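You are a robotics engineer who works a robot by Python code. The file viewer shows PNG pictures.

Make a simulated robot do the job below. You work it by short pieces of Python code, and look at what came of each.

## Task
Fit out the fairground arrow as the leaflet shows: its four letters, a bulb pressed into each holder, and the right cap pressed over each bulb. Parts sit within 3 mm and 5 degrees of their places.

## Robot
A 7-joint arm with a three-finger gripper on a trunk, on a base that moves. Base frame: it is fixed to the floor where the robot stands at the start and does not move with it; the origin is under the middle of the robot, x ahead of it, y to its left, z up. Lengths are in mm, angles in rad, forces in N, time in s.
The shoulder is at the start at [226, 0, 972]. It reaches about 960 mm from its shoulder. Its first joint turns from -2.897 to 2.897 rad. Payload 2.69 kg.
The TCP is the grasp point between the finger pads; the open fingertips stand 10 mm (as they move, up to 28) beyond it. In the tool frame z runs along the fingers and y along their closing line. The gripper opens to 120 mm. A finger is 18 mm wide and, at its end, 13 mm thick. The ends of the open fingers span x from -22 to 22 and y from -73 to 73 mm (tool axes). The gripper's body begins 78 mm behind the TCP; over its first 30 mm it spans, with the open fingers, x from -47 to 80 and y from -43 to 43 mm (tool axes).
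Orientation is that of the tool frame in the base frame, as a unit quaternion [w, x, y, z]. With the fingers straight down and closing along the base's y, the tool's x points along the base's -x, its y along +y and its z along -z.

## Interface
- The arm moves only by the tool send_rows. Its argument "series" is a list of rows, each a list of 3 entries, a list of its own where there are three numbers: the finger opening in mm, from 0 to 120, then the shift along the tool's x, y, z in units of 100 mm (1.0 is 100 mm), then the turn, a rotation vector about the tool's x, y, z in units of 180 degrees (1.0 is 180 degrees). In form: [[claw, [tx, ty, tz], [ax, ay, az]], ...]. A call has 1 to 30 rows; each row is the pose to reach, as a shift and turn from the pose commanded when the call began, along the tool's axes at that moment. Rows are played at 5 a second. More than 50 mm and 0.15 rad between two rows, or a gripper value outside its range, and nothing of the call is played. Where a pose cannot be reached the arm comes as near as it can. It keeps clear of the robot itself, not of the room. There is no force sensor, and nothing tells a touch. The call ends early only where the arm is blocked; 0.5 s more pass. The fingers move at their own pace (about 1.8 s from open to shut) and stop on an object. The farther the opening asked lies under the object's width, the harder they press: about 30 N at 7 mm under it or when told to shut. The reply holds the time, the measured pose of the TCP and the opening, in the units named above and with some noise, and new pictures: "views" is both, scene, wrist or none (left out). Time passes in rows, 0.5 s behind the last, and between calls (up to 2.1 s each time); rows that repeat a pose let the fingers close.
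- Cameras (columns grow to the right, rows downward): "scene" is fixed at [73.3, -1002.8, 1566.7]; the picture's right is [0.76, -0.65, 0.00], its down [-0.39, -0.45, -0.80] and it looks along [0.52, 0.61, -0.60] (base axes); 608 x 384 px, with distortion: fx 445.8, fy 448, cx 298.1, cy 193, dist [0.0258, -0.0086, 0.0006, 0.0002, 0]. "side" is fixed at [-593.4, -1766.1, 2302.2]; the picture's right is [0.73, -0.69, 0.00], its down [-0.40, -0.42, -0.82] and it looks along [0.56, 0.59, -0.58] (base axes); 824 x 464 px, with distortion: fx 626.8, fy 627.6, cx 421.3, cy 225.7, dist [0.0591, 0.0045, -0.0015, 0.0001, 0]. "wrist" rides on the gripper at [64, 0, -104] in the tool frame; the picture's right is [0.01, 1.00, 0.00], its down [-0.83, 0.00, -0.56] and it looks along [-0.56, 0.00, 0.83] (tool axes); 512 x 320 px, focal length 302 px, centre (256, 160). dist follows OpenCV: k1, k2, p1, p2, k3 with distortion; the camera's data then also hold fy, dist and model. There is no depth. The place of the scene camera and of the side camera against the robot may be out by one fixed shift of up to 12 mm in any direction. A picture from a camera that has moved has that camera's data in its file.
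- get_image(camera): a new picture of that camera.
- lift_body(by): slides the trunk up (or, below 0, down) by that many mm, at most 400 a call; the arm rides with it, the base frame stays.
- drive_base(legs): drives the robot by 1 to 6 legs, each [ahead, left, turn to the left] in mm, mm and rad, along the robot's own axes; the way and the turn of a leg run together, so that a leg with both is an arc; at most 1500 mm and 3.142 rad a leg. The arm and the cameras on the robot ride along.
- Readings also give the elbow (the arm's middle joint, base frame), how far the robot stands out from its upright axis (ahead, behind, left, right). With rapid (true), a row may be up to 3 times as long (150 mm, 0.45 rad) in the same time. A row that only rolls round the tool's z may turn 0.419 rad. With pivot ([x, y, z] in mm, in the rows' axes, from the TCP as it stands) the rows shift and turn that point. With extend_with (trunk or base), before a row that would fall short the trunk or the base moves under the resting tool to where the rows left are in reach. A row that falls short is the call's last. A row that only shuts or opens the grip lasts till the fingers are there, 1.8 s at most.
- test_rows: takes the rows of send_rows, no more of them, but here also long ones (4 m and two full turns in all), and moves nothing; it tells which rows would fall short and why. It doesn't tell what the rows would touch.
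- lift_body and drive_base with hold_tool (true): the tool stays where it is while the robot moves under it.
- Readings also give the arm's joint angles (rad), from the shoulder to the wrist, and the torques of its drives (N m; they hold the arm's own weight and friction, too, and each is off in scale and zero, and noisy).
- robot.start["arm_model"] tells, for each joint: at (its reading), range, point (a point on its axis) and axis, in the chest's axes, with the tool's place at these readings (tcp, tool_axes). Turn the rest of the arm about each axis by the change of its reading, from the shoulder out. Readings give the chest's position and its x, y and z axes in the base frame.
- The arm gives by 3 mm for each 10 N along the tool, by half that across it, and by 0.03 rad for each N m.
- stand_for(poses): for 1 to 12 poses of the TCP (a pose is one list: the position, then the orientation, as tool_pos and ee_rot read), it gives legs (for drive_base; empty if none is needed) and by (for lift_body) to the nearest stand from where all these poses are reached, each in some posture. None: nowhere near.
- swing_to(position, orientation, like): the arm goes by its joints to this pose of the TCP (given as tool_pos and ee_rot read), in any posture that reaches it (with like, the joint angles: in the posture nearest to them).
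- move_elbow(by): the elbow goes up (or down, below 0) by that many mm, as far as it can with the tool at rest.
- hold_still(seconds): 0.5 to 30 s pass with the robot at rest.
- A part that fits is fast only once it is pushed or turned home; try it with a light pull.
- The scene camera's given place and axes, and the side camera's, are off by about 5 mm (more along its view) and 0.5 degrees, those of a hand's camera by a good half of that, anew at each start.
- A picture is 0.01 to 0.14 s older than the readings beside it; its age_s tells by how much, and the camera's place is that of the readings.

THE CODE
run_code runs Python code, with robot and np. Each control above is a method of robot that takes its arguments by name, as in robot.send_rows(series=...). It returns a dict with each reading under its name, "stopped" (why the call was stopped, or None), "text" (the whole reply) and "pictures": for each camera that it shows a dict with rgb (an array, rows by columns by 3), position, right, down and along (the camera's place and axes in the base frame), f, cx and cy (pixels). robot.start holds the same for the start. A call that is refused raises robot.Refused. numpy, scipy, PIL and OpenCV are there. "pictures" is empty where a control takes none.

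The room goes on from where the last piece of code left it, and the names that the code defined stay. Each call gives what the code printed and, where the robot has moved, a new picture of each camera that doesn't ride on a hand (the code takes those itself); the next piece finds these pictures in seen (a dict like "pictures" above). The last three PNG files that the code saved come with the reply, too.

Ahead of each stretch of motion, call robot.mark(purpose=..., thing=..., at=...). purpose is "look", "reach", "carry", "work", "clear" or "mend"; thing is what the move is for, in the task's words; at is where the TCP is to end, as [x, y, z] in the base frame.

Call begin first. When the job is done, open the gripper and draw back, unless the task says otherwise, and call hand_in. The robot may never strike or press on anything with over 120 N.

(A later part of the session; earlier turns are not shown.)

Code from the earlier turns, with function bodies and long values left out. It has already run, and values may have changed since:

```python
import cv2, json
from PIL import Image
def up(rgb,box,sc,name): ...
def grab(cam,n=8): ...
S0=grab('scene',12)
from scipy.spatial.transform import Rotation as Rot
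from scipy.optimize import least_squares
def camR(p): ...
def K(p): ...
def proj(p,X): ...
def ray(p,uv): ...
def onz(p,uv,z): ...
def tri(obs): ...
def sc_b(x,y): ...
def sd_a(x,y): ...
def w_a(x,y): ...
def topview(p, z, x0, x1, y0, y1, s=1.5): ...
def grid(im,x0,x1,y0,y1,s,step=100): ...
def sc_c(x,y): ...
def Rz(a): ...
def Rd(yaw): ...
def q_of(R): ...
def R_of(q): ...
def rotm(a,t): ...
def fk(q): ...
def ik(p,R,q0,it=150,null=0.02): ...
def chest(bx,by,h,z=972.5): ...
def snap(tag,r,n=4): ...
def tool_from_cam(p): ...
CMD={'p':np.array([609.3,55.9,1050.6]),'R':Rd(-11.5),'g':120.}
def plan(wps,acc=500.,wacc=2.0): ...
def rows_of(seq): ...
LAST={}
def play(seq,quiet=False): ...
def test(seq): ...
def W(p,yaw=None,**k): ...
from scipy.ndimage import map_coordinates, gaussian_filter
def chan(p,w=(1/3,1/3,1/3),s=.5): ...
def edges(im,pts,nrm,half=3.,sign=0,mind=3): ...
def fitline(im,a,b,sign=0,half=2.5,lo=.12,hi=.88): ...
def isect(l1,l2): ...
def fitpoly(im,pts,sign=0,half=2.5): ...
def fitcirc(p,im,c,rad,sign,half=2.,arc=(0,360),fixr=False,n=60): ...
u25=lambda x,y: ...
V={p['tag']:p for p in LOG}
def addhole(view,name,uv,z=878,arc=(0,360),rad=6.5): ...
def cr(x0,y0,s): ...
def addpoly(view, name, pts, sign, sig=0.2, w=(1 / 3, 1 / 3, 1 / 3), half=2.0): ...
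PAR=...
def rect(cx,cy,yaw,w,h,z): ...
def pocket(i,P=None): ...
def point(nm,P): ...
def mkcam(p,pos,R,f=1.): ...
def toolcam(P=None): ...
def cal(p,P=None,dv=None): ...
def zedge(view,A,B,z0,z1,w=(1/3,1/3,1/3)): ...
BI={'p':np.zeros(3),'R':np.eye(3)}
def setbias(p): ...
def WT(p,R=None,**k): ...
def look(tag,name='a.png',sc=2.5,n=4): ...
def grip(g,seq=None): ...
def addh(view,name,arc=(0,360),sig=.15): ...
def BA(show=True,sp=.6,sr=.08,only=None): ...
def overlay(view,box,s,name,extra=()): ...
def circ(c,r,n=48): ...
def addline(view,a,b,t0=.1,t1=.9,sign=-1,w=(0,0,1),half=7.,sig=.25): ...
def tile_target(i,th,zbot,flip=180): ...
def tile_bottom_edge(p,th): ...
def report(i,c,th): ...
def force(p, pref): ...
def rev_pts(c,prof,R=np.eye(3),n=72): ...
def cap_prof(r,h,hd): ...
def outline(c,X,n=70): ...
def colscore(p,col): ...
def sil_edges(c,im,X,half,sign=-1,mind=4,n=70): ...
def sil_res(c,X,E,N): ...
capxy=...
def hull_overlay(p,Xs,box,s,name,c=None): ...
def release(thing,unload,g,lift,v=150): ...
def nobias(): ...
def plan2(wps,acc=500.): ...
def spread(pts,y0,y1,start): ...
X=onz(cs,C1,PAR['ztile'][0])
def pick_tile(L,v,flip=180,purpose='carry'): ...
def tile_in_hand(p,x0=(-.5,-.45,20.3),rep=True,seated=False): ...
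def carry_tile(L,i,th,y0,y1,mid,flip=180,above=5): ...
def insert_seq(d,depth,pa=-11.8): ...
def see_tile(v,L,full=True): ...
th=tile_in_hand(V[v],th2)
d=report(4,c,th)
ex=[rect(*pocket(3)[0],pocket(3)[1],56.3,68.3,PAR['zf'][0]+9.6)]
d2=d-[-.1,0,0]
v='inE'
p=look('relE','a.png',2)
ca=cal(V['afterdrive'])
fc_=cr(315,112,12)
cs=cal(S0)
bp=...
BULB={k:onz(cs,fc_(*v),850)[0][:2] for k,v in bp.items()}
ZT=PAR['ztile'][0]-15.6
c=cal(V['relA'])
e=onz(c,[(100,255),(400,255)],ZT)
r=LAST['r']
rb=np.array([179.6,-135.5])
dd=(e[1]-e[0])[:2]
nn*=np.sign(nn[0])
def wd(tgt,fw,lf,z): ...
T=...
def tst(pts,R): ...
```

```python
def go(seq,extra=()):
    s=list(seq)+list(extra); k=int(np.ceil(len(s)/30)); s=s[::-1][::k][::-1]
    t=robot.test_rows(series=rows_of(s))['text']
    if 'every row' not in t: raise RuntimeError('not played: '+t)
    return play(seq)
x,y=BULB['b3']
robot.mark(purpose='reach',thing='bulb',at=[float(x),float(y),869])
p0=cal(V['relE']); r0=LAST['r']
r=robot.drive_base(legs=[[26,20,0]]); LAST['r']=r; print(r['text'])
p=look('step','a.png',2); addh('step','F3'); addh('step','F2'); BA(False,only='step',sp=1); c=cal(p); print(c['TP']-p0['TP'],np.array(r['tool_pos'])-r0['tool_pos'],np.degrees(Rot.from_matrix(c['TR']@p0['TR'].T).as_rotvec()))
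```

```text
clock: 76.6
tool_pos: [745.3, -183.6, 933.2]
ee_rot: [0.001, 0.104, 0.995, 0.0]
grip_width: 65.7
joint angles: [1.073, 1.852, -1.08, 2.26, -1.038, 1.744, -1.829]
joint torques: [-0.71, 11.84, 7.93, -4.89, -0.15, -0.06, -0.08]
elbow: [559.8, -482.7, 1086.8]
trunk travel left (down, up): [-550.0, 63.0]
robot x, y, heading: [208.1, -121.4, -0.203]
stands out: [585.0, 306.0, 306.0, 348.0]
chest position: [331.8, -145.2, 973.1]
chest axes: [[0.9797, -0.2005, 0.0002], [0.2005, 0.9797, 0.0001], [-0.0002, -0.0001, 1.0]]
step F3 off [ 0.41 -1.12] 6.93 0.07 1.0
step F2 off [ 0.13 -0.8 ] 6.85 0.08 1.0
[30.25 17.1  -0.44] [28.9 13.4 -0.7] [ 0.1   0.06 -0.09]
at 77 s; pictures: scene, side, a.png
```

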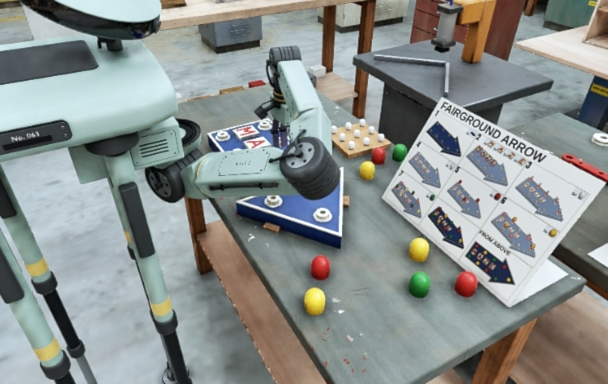

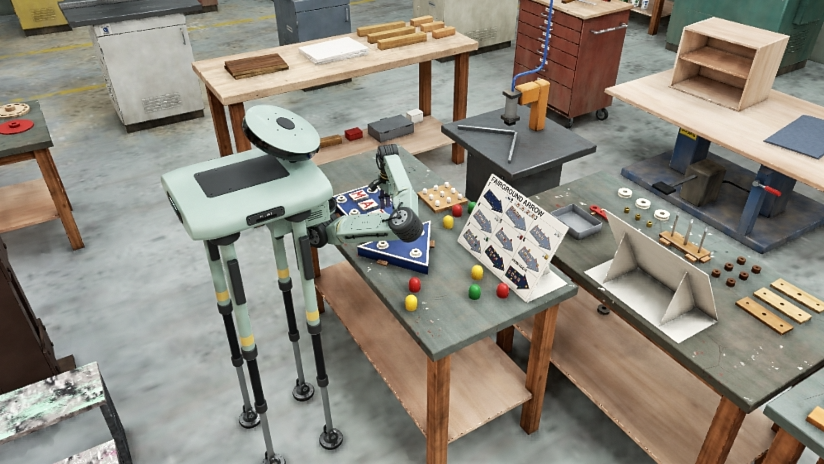

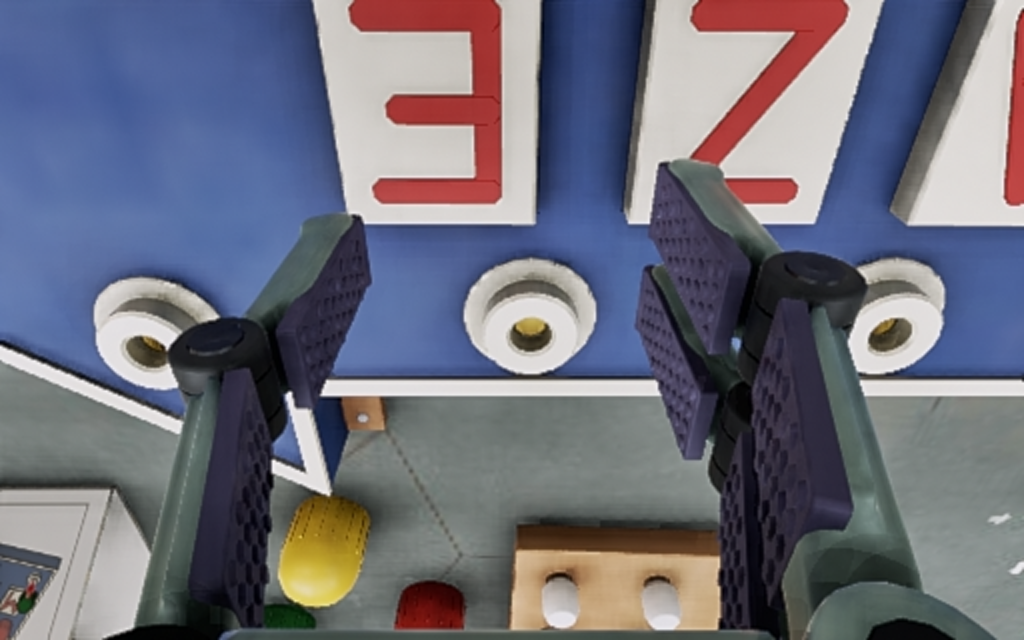

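```python
CMD['p']=CMD['p']+[29.4,14.8,0]; nobias()
x,y=BULB['b3']
seq=plan([W([x-35,y+4,932],-14,g=40,r=34),W([x,y,906],g=38)])
r=go(seq,[(np.array([x,y,866.]),Rd(-14),38)]); p=look('hovb3'); setbias(p)
up(p['rgb'],(176,30,336,160),8,'b.png')
```

```text
t 79.5 rows 10 pos [1094.0, -235.3, 907.3] err [ 0.5 -2.3  1.3] [ 0.13  0.1  -0.14] g 38.0 q [ 0.33  1.81 -1.5   0.82 -1.44  1.79 -2.58] tq [-0.37 25.12  8.07 -0.84  0.01  0.08 -0.04] elb [749.4, -308.3, 1059.6] cz 973.1
true TCP [1093.02 -235.93  907.58] bias [-0.47 -2.93  1.58] [-0.13 -0.04 -0.2 ]
at 80 s; pictures: scene, side, a.png, b.png
```

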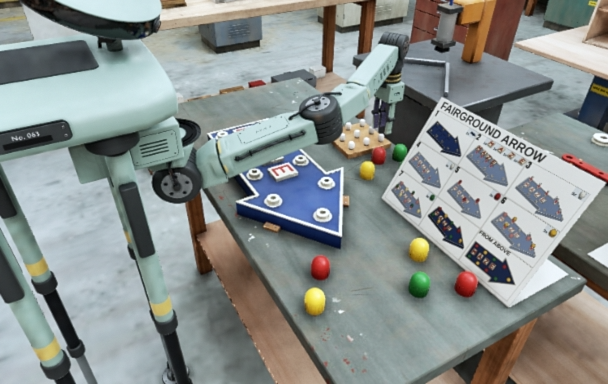

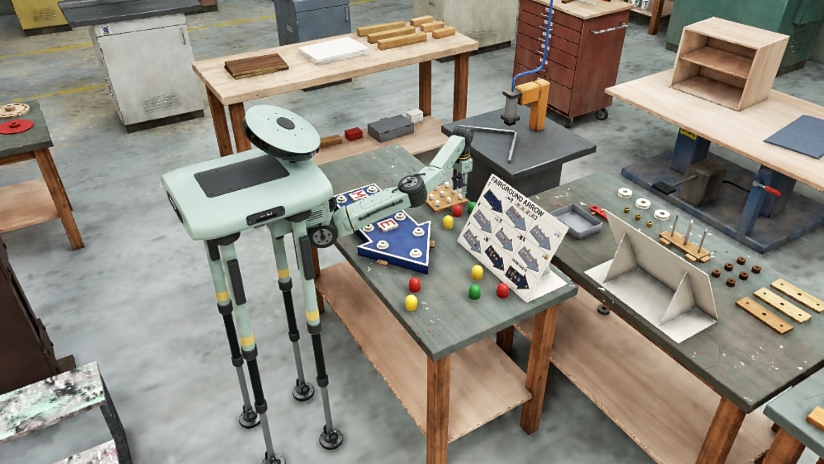

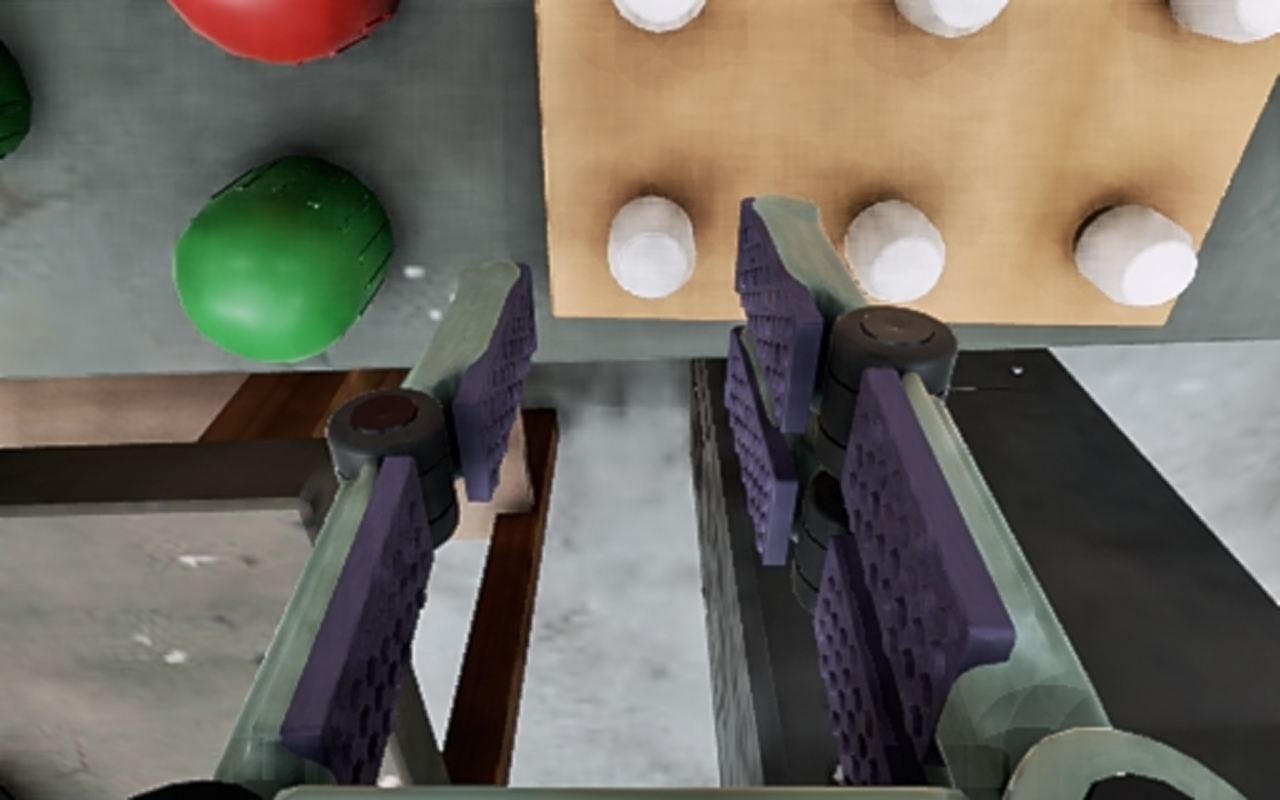

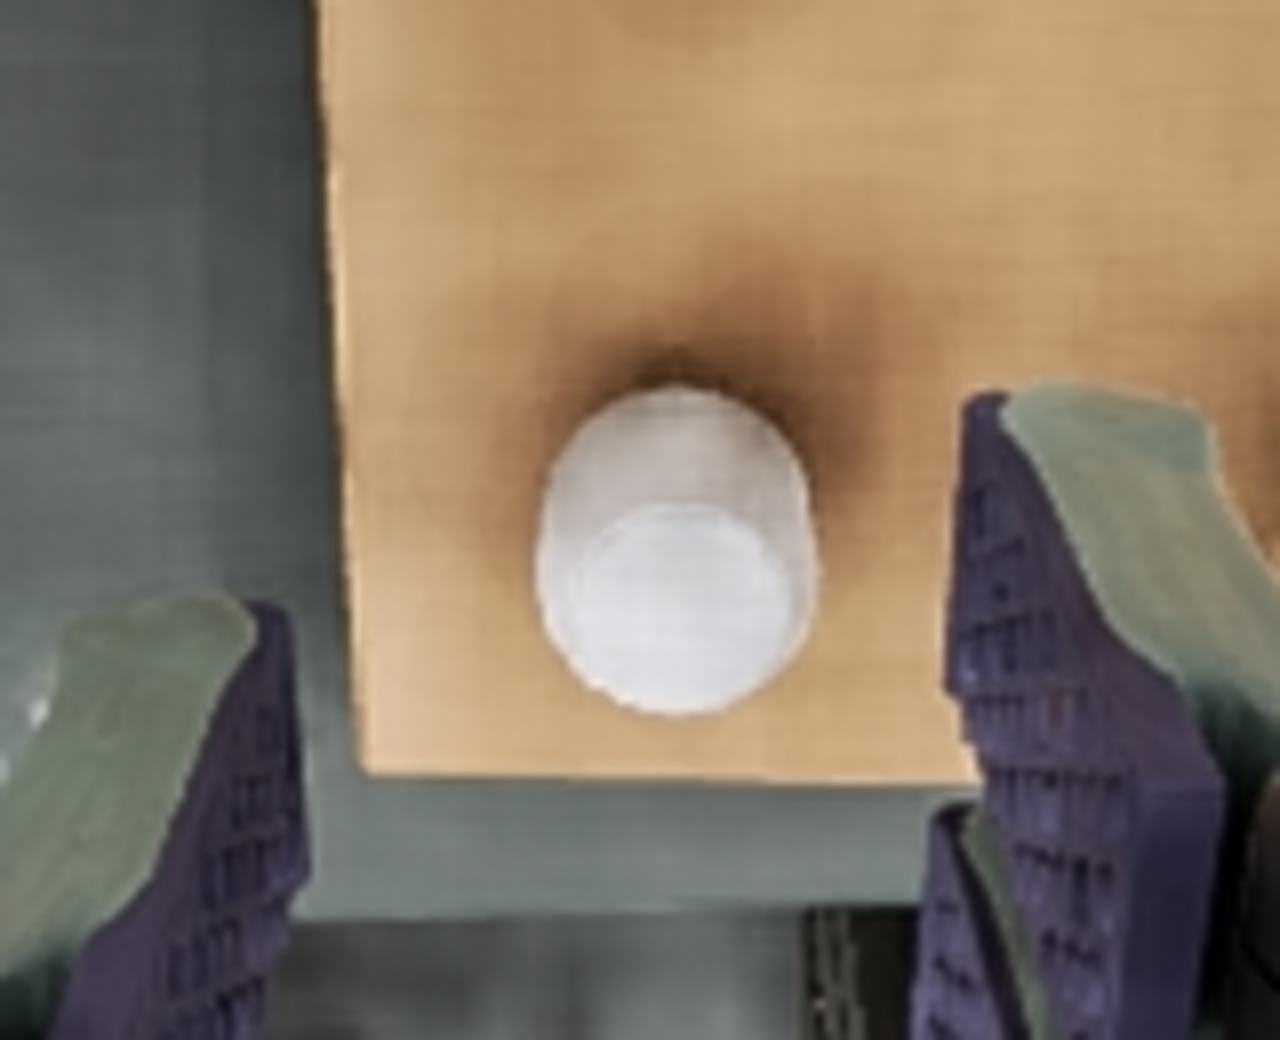

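```python
def bulb_prof(s): 
    z0,z1,z2,z3,r0,rm,rt=s; return [(r0,z0),(rm,z1),(rm,z2),(rt,z3)]
def bscore(p): 
    a=p['rgb'].astype(float); return gaussian_filter(a[...,2]*1.0-a[...,0]*.35,.5)
bs=np.array([838,845,855,862,7,10,8.])
bv=[('hovb3','b3'),('hovb3','b2'),('hovb3','b1'),('step','f3'),('step','f2'),('afterdrive','f1'),('afterdrive','f2'),('afterdrive','f3')]+[('scene',k) for k in BULB]
ks=list(BULB)
for half in (4,2.5,1.5):
    ob=[]
    for v,k in bv:
        c=cal(V[v]); ob.append((ks.index(k),c,v)+sil_edges(c,bscore(V[v]),rev_pts(np.r_[BULB[k],0],bulb_prof(bs)),half*(1.5 if v=='hovb3' else .7)))
    def res(x):
        o=[]
        for i,c,v,E,N in ob:
            if v=='hovb3': c=dict(c,position=c['position']+x[-3:])
            o.append(sil_res(c,rev_pts(np.r_[x[7+2*i:9+2*i],0],bulb_prof(x[:7]),n=48),E,N))
        return np.r_[np.concatenate(o),x[-3:]/.8,(x[:7]-[838,845,855,862,7,10,8.])/10]
    f=least_squares(res,np.r_[bs,np.concatenate([BULB[k] for k in ks]),0,0,0],loss='soft_l1',f_scale=.3)
    bs=f.x[:7]; BULB={k:f.x[7+2*i:9+2*i] for i,k in enumerate(ks)}
print(bs,BULB,f.x[-3:],np.median(abs(f.fun)))
PAR['vhovb3']=np.r_[f.x[-3:],0,0,0]
hull_overlay(V['hovb3'],[rev_pts(np.r_[BULB[k],0],bulb_prof(bs)) for k in ('b1','b2','b3')],(230,60,500,140),5,'a.png')
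hull_overlay(V['step'],[rev_pts(np.r_[BULB[k],0],bulb_prof(bs)) for k in ('f3','f2')],(250,255,360,320),12,'b.png')
cs=cal(S0)
print('tray',tri([(cs,fc_(398,513)),(cal(V['afterdrive']),cr(55,255,8)(648,200))]),tri([(cs,fc_(97,238)),(cal(V['afterdrive']),cr(55,255,8)(1397,228))]),tri([(cs,fc_(917,371)),(cal(V['hovb3']),u25(553,316))]))
```

```text
[840.38 843.13 854.63 859.59   6.97   9.78   7.63] {'f1': array([1015.32,  -97.56]), 'f2': array([1001.08, -150.98]), 'f3': array([ 986.76, -204.2 ]), 'm1': array([1069.35, -110.72]), 'm2': array([1053.35, -165.01]), 'm3': array([1039.99, -217.71]), 'b1': array([1121.42, -125.64]), 'b2': array([1107.43, -178.84]), 'b3': array([1093.38, -232.1 ])} [-0.4   0.18 -0.1 ] 0.14465219079107783
tray (array([ 955.68, -221.5 ,  835.51]), [array([ 0. , -0.1]), array([-0. , -0.2])]) (array([997.02, -66.01, 835.12]), [array([ 0.1, -0.3]), array([-0.1, -0.6])]) (array([1111.  , -262.23,  835.68]), [array([ 0.1, -0. ]), array([ 0.1, -0.3])])
at 80 s; pictures: a.png, b.png
```

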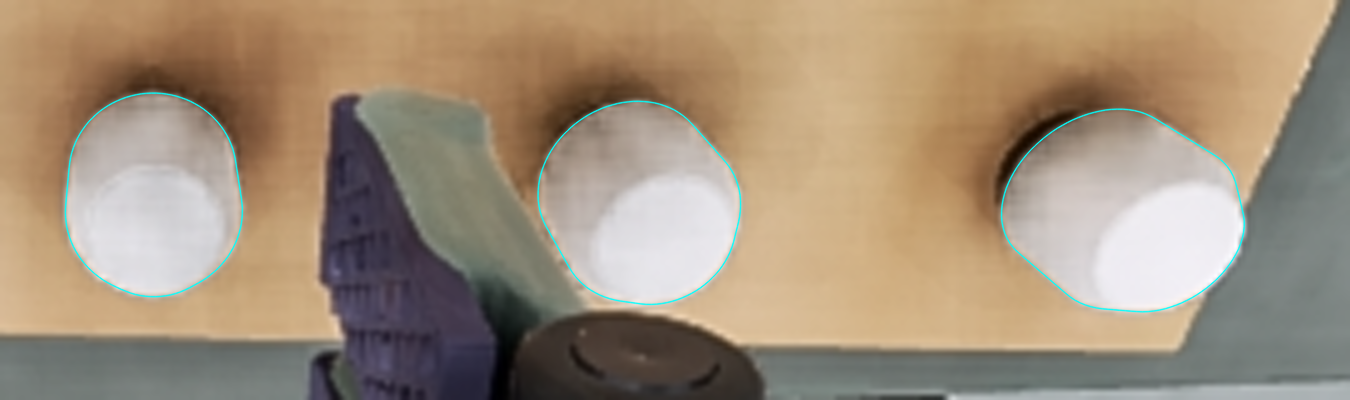

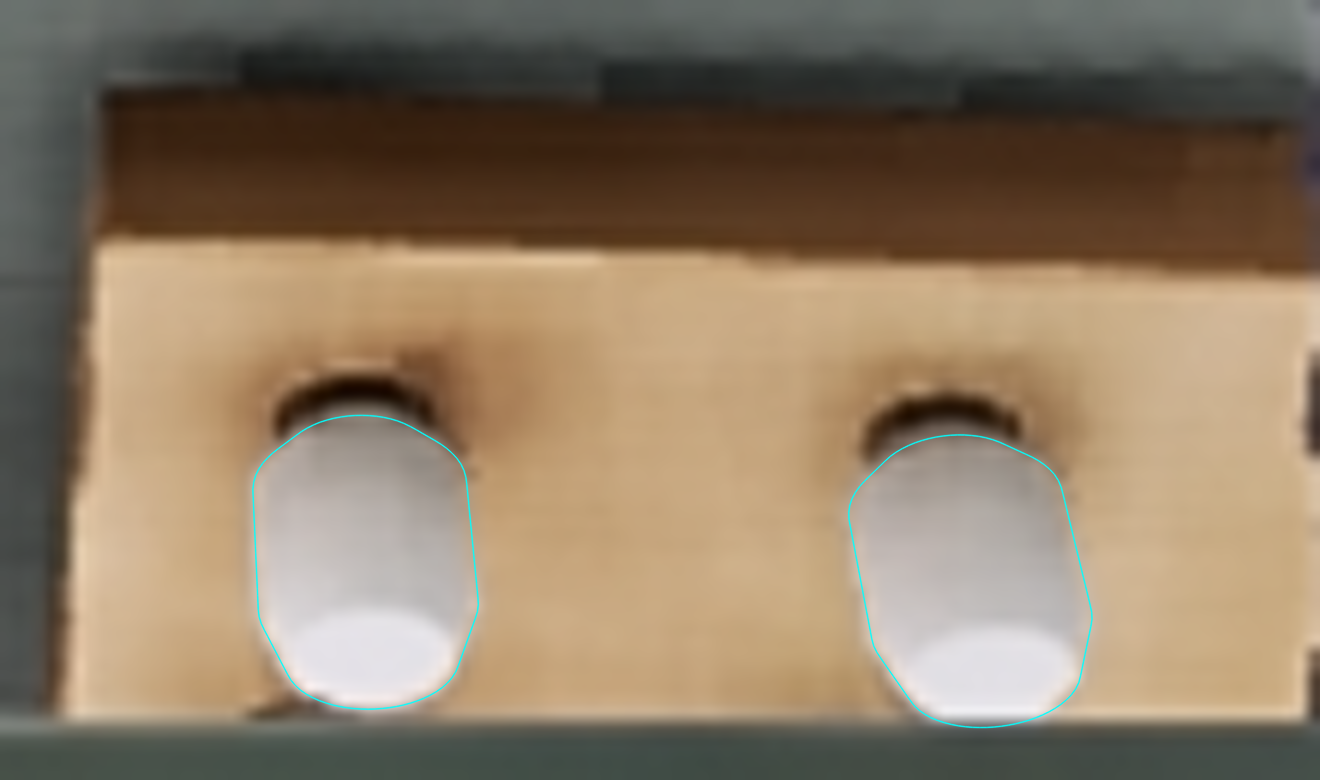

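```python
def pick_bulb(k,v,yaw=-14):
    setbias(V[v]); x,y=BULB[k]; z=869.5
    seq=plan([WT([x,y,z+20],yaw,g=34,r=10,v=130),WT([x,y,z],g=32,v=70)])
    r=go(grip(0,seq)); p=look('grip'+k,None); assert 15<r['grip_width']<22.5,r['grip_width']
    P=CMD['p']; robot.mark(purpose='carry',thing='bulb',at=[float(P[0]),float(P[1]),float(P[2]+38)])
    r=go(plan([W(P+[0,0,38],v=90)],acc=300)); p=look('lift'+k,None)
    a=[cv2.resize(V[t+k]['rgb'][50:190,190:320],None,fx=6,fy=6,interpolation=cv2.INTER_CUBIC) for t in ('grip','lift')]; Image.fromarray(np.hstack(a)).save('a.png')
pick_bulb('b3','hovb3')
```

```text
true TCP [1092.62 -235.75  907.48] bias [-0.87 -2.75  1.48] [-0.13 -0.04 -0.2 ]
t 81.4 rows 4 pos [1093.9, -229.6, 867.6] err [-0.35 -0.26 -0.42] [-0.12  0.07 -0.45] g 18.9 q [ 0.35  1.76 -1.51  0.9  -1.46  1.73 -2.54] tq [-0.57 24.8   8.38 -0.99  0.02  0.   -0.04] elb [748.5, -318.5, 1042.6] cz 973.1
t 82.6 rows 4 pos [1095.1, -229.5, 906.4] err [ 0.85 -0.16  0.38] [-0.    0.06 -0.33] g 18.9 q [ 0.31  1.81 -1.5   0.81 -1.44  1.78 -2.58] tq [-0.26 25.31  7.23 -1.12 -0.17  0.08  0.04] elb [751.8, -305.0, 1061.6] cz 973.1
at 83 s; pictures: scene, side, a.png
```

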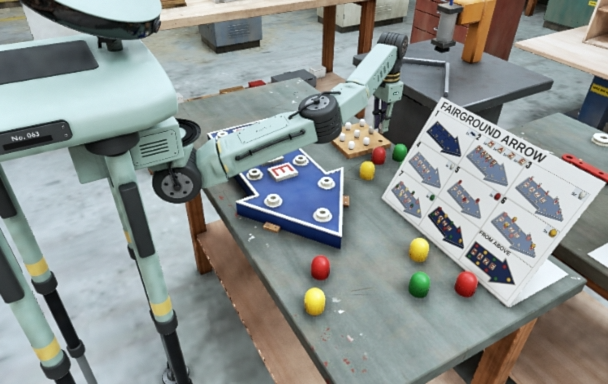

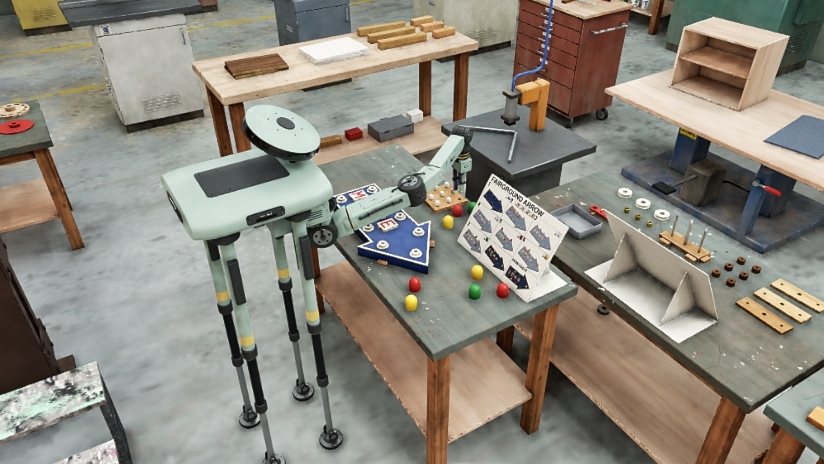

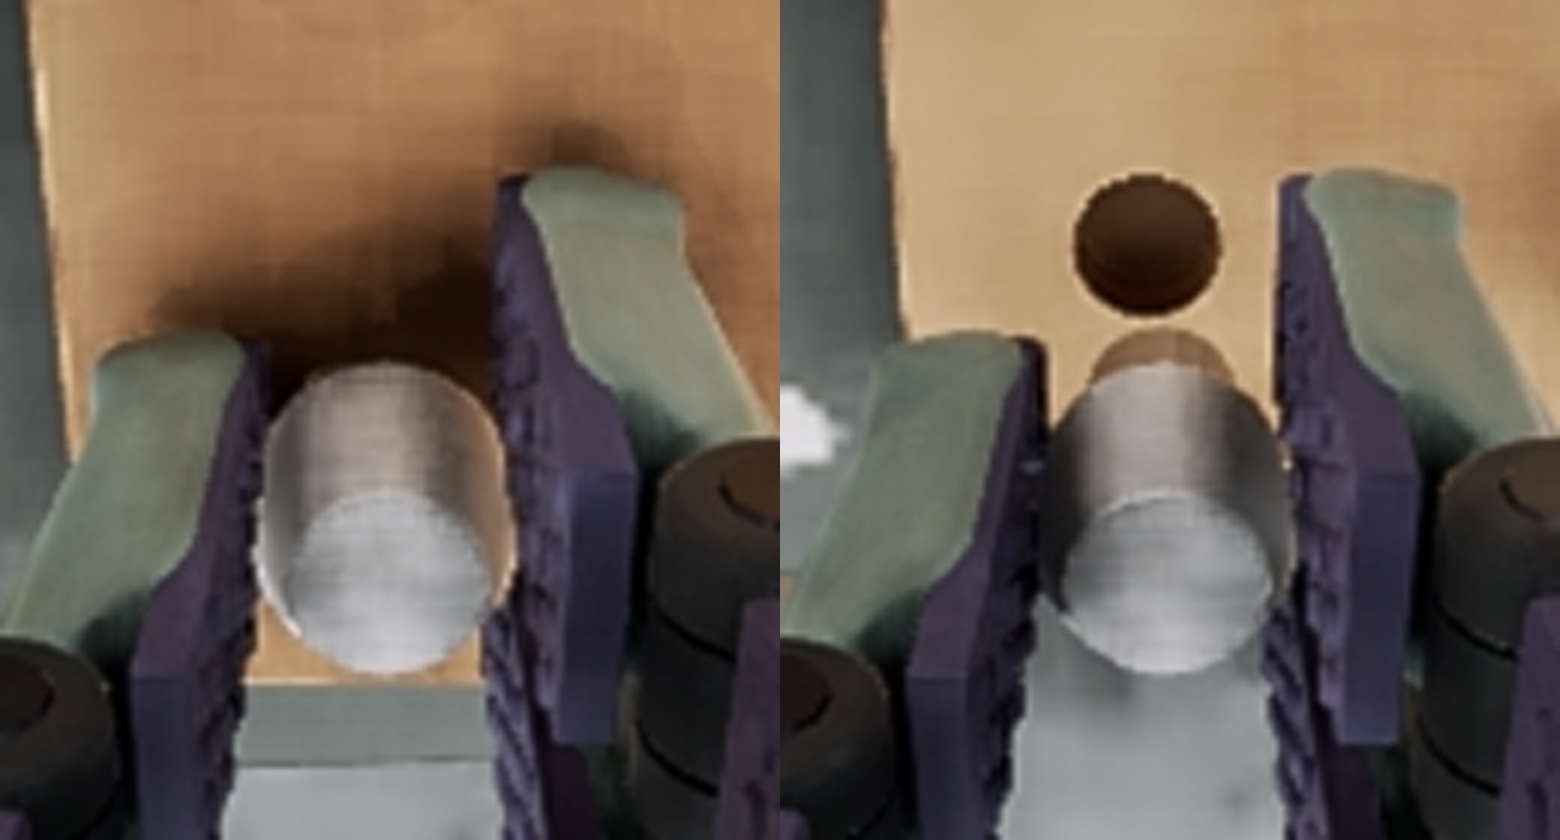

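```python
p=V['liftb3']; tc=toolcam(); cg=cal(V['gripb3']); print('grip TCP',cg['TP'],'top in tool z',cg['TP'][2]-859.6)
zt_=8.3
im=chan(p,(0,0,1))
print('top far arc',fitcirc(tc,im,[0,0,zt_],7.6,-1,3,arc=(110,250)))
print('top near arc',fitcirc(tc,chan(p),[0,0,zt_],7.6,-1,3,arc=(-70,70)))
print('top all',fitcirc(tc,chan(p),[0,0,zt_],7.6,-1,3))
print('shoulder',fitcirc(tc,im,[0,0,zt_+16.5],9.8,-1,3,arc=(-35,35),fixr=True))
for L in (32,34,36,38,40):
    print('stem',L,fitcirc(tc,chan(p,(1,1,0)),[0,0,zt_+L],6,1,3,arc=(-60,60),fixr=False))
c=cal(p); print('tray hole',fitcirc(c,chan(p),[*BULB['b3'],835.5],8,1,4))
up(p['rgb'],(225,70,285,170),12,'a.png')
# the holder's shape
v='way1'; X=point('F3',PAR); c=cal(V[v]); print(X)
print('boss top',fitcirc(c,chan(V[v]),X,15,-1,3,arc=(60,170)))
for z in (858.5,859.5,860.5,861.5,862.5): print('flange',z,fitcirc(c,chan(V[v],(1,0,0)),[X[0],X[1],z],22.5,-1,4))
for z in (856,858,860,862): print('brass',z,fitcirc(c,chan(V[v],(1,0,0)),[X[0],X[1],z],6,-1,3,arc=(200,340)))
up(V['step']['rgb'],(225,120,305,195),14,'b.png')
```

```text
grip TCP [1092.27 -231.72  869.38] top in tool z 9.779542243815172
top far arc (array([-1.2 ,  0.35,  8.3 ]), np.float64(8.053831903399116), np.float64(0.08355183977261316), np.float64(0.9833333333333333))
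top near arc (array([-0.65,  0.4 ,  8.3 ]), np.float64(6.890739887810791), np.float64(0.06456470231880429), np.float64(1.0))
top all (array([-1.64,  0.45,  8.3 ]), np.float64(7.635064892452142), np.float64(0.1475292469365561), np.float64(0.9833333333333333))
shoulder (array([-1.49,  0.43, 24.8 ]), 9.8, np.float64(0.05145234317506464), np.float64(0.9))
stem 32 (array([-1.84, -0.04, 40.3 ]), np.float64(6.462763464342025), np.float64(0.050411579436041354), np.float64(1.0))
stem 34 (array([-0.31,  0.17, 42.3 ]), np.float64(6.42886316190677), np.float64(0.17218447789482116), np.float64(0.5))
stem 36 (array([-5.81,  0.15, 44.3 ]), np.float64(10.9965177729812), np.float64(0.1637307521469289), np.float64(0.5166666666666667))
Traceback (most recent call last):
  File "code50", line 10, in <module>
    print('stem',L,fitcirc(tc,chan(p,(1,1,0)),[0,0,zt_+L],6,1,3,arc=(-60,60),fixr=False))
                   ~~~~~~~^^^^^^^^^^^^^^^^^^^^^^^^^^^^^^^^^^^^^^^^^^^^^^^^^^^^^^^^^^^^^^
  File "code12", line 30, in fitcirc
    e,ok=edges(im,uv,nn,half if it==0 else min(half,1.5),sign); E=onz(p,e[ok],c[2])[:,:2]
                                                                  ~~~^^^^^^^^^^^^^^
  File "code3", line 21, in onz
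    d=ray(p,uv); t=(z-p['position'][2])/d[:,2]; return p['position']+d*t[:,None]
  File "code3", line 18, in ray
    n=cv2.undistortPoints(uv,K(p),np.array(p.get('dist',np.zeros(5)),float)).reshape(-1,2)
      ~~~~~~~~~~~~~~~~~~~^^^^^^^^^^^^^^^^^^^^^^^^^^^^^^^^^^^^^^^^^^^^^^^^^^^
cv2.error: OpenCV(4.12.0) /io/opencv/modules/calib3d/src/undistort.dispatch.cpp:347: error: (-215:Assertion failed) CV_IS_MAT(_src) && CV_IS_MAT(_dst) && (_src->rows == 1 || _src->cols == 1) && (_dst->rows == 1 || _dst->cols == 1) && _src->cols + _src->rows - 1 == _dst->rows + _dst->cols - 1 && (CV_MAT_TYPE(_src->type) == CV_32FC2 || CV_MAT_TYPE(_src->type) == CV_64FC2) && (CV_MAT_TYPE(_dst->type) == CV_32FC2 || CV_MAT_TYPE(_dst->type) == CV_64FC2) in function 'cvUndistortPointsInternal'
at 83 s; pictures: none, as the robot has not moved
```

```python
def tr(label,*a,**k):
    try: print(label,*[np.round(x,2) for x in fitcirc(*a,**k)])
    except Exception as e: print(label,'no edge')
c=cal(p); tr('tray hole',c,chan(p),[*BULB['b3'],835.5],8,1,4)
for v in ('way1','step'):
    X=point('F3',PAR); c=cal(V[v]); print(v,X)
    cam=np.degrees(np.arctan2(*(c['position']-X)[1::-1]))
    tr('boss top',c,chan(V[v]),X,15,-1,3,arc=(cam-70,cam+70))
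    for z in (858.5,860,861.5): tr(f'flange {z}',c,chan(V[v],(1,0,0)),[X[0],X[1],z],22.5,-1,4,arc=(cam-120,cam+120))
    for z in (857,859,861,863): tr(f'brass {z}',c,chan(V[v],(1,0,0)),[X[0],X[1],z],6.3,-1,4,arc=(cam+120,cam+240),fixr=True)
up(p['rgb'],(225,70,285,170),11,'a.png'); up(V['step']['rgb'],(225,120,305,195),14,'b.png'); up(V['inE']['rgb'],(250,195,345,270),12,'c.png')
```

```text
tray hole [1093.81 -232.88  835.5 ] 7.45 0.06 1.0
way1 [ 794.42 -184.58  871.6 ]
boss top [ 794.09 -184.57  871.6 ] 16.16 0.07 0.97
flange 858.5 [ 795.47 -185.    858.5 ] 23.18 0.08 1.0
flange 860 [ 794.79 -184.76  860.  ] 23.04 0.08 1.0
flange 861.5 [ 794.1  -184.52  861.5 ] 22.89 0.08 1.0
brass 857 [ 796.95 -185.31  857.  ] 6.3 0.13 1.0
brass 859 [ 795.97 -185.    859.  ] 6.3 0.17 1.0
brass 861 [ 795.   -184.64  861.  ] 6.3 0.17 1.0
brass 863 [ 794.03 -184.28  863.  ] 6.3 0.18 1.0
step [ 794.42 -184.58  871.6 ]
boss top [ 794.39 -184.58  871.6 ] 16.37 0.07 1.0
flange 858.5 [ 796.08 -184.88  858.5 ] 23.29 0.07 1.0
flange 860 [ 795.1  -184.73  860.  ] 23.1 0.08 1.0
flange 861.5 [ 794.12 -184.58  861.5 ] 22.9 0.07 1.0
brass 857 [ 798.26 -185.15  857.  ] 6.3 0.08 1.0
brass 859 [ 796.85 -184.94  859.  ] 6.3 0.09 1.0
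brass 861 [ 795.45 -184.73  861.  ] 6.3 0.09 1.0
brass 863 [ 794.04 -184.51  863.  ] 6.3 0.09 1.0
at 83 s; pictures: a.png, b.png, c.png
```

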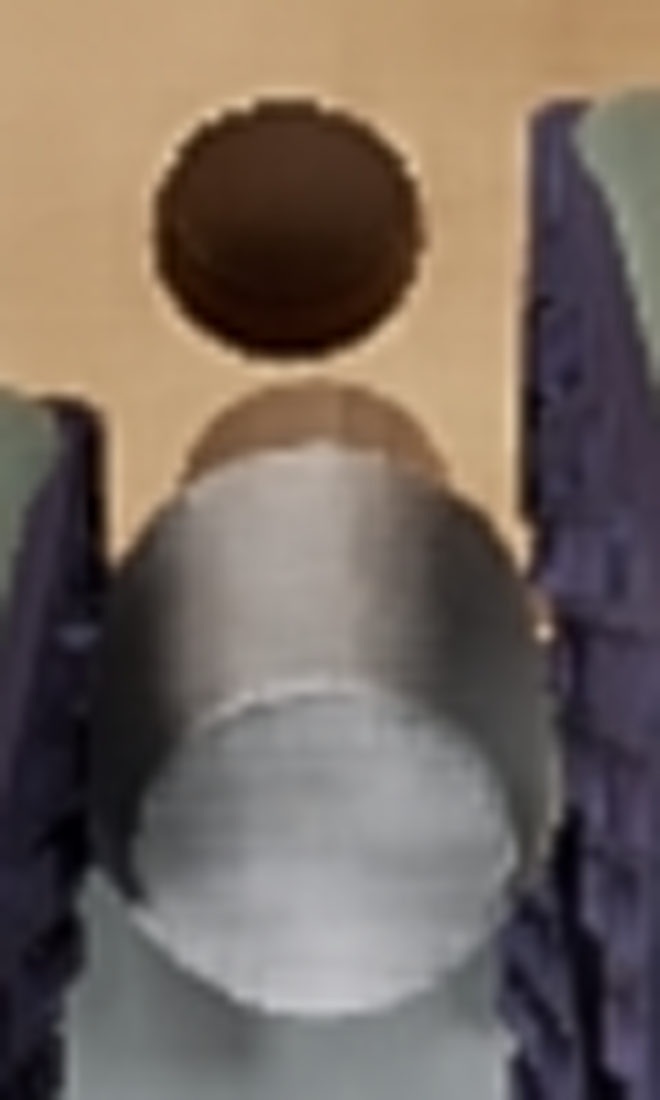

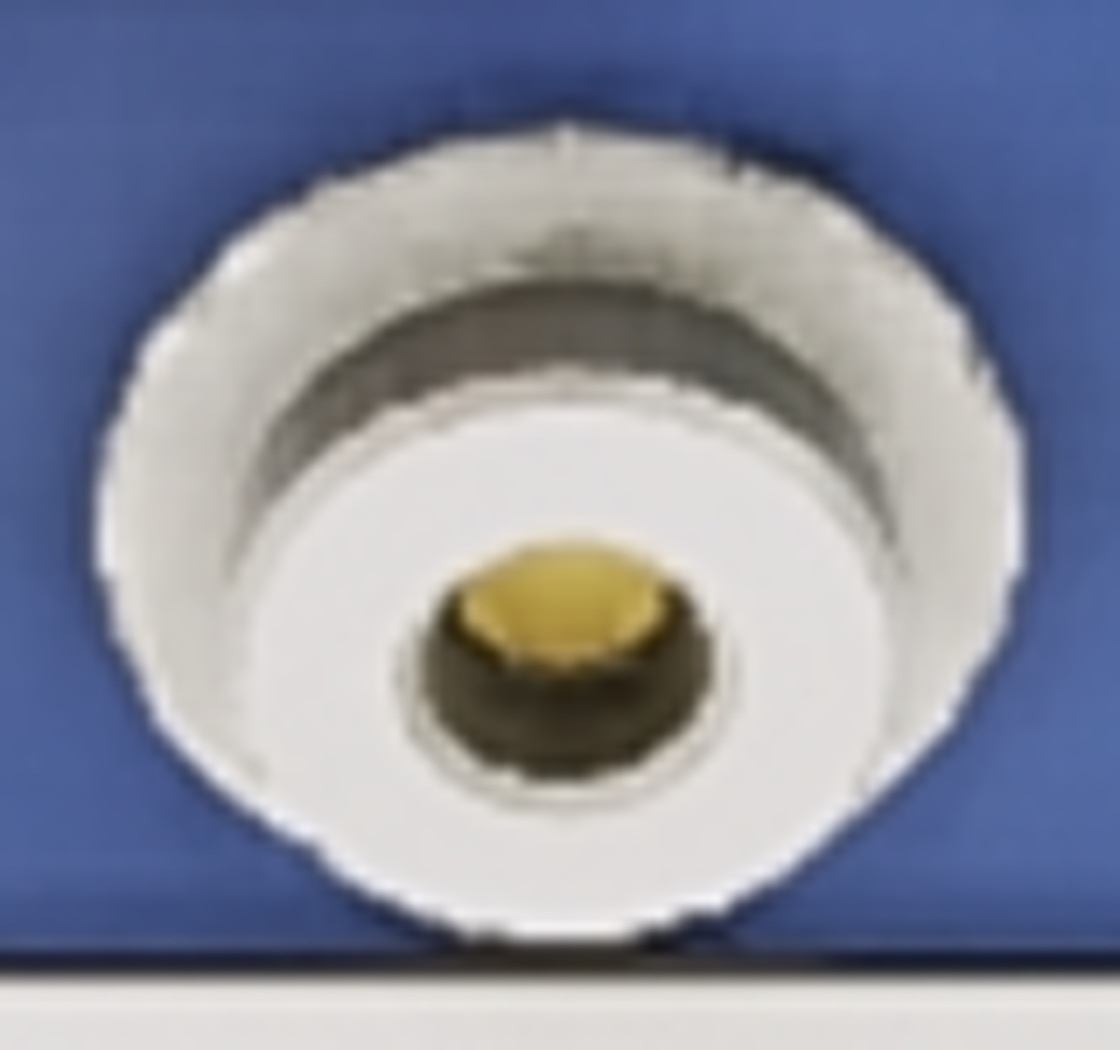

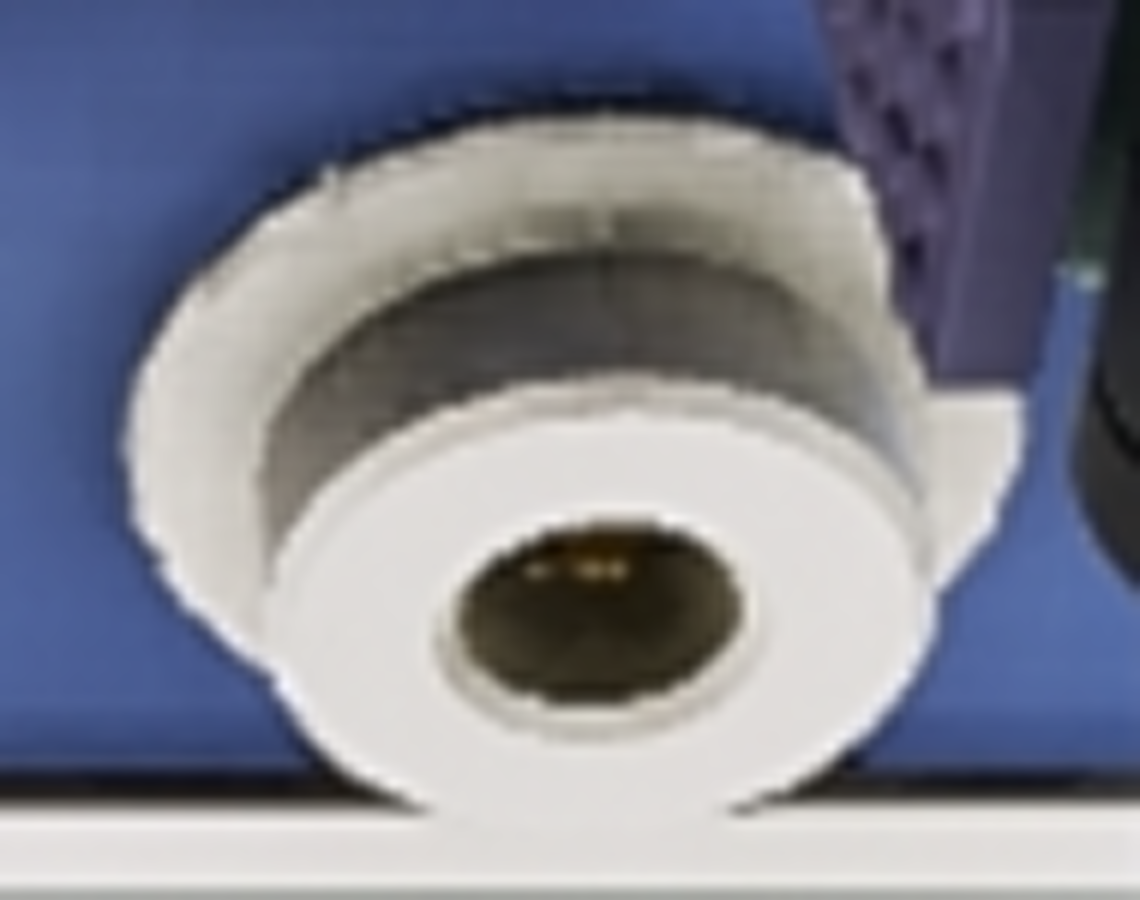

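```python
ZH=PAR['zt'][0]+1
def carry_bulb(hn,stem,mid=(),zc=938,above=16,yaw=-14):
    BI['p']=np.array([.2,-.3,0]); BI['R']=np.eye(3); R=Rd(yaw)
    tp=np.r_[PAR['h'+hn],ZH+above]-R@stem; P=CMD['p']; d=np.r_[tp[:2]-P[:2],0]; d/=np.linalg.norm(d)
    robot.mark(purpose='carry',thing='bulb',at=(tp-[0,0,above+10]).round(1).tolist())
    seq=plan([W([*(P+d*45)[:2],zc],r=45)]+[W(m,r=90) for m in mid]+[WT([*(tp-d*12)[:2],zc],R,r=25),WT(tp,v=120)])
    r=go(seq,[(seq[-1][0]-[0,0,above+18],seq[-1][1],0)]); return look('low'+hn,None)
stem=np.array([-1.8,0.05,40.3])
p=carry_bulb('F3',stem); up(p['rgb'],(0,0,512,320),2,'a.png'); up(p['rgb'],(195,40,315,170),9,'b.png')
```

```text
t 84.9 rows 9 pos [792.9, -181.7, 929.3] err [0.44 2.2  0.4 ] [ 0.01  0.11 -0.25] g 18.9 q [ 0.99  1.85 -1.16  2.13 -1.11  1.75 -1.85] tq [-0.09 12.87  9.05 -3.51  0.04  0.05 -0.03] elb [589.3, -466.7, 1084.7] cz 971.0
at 85 s; pictures: scene, side, a.png, b.png
```

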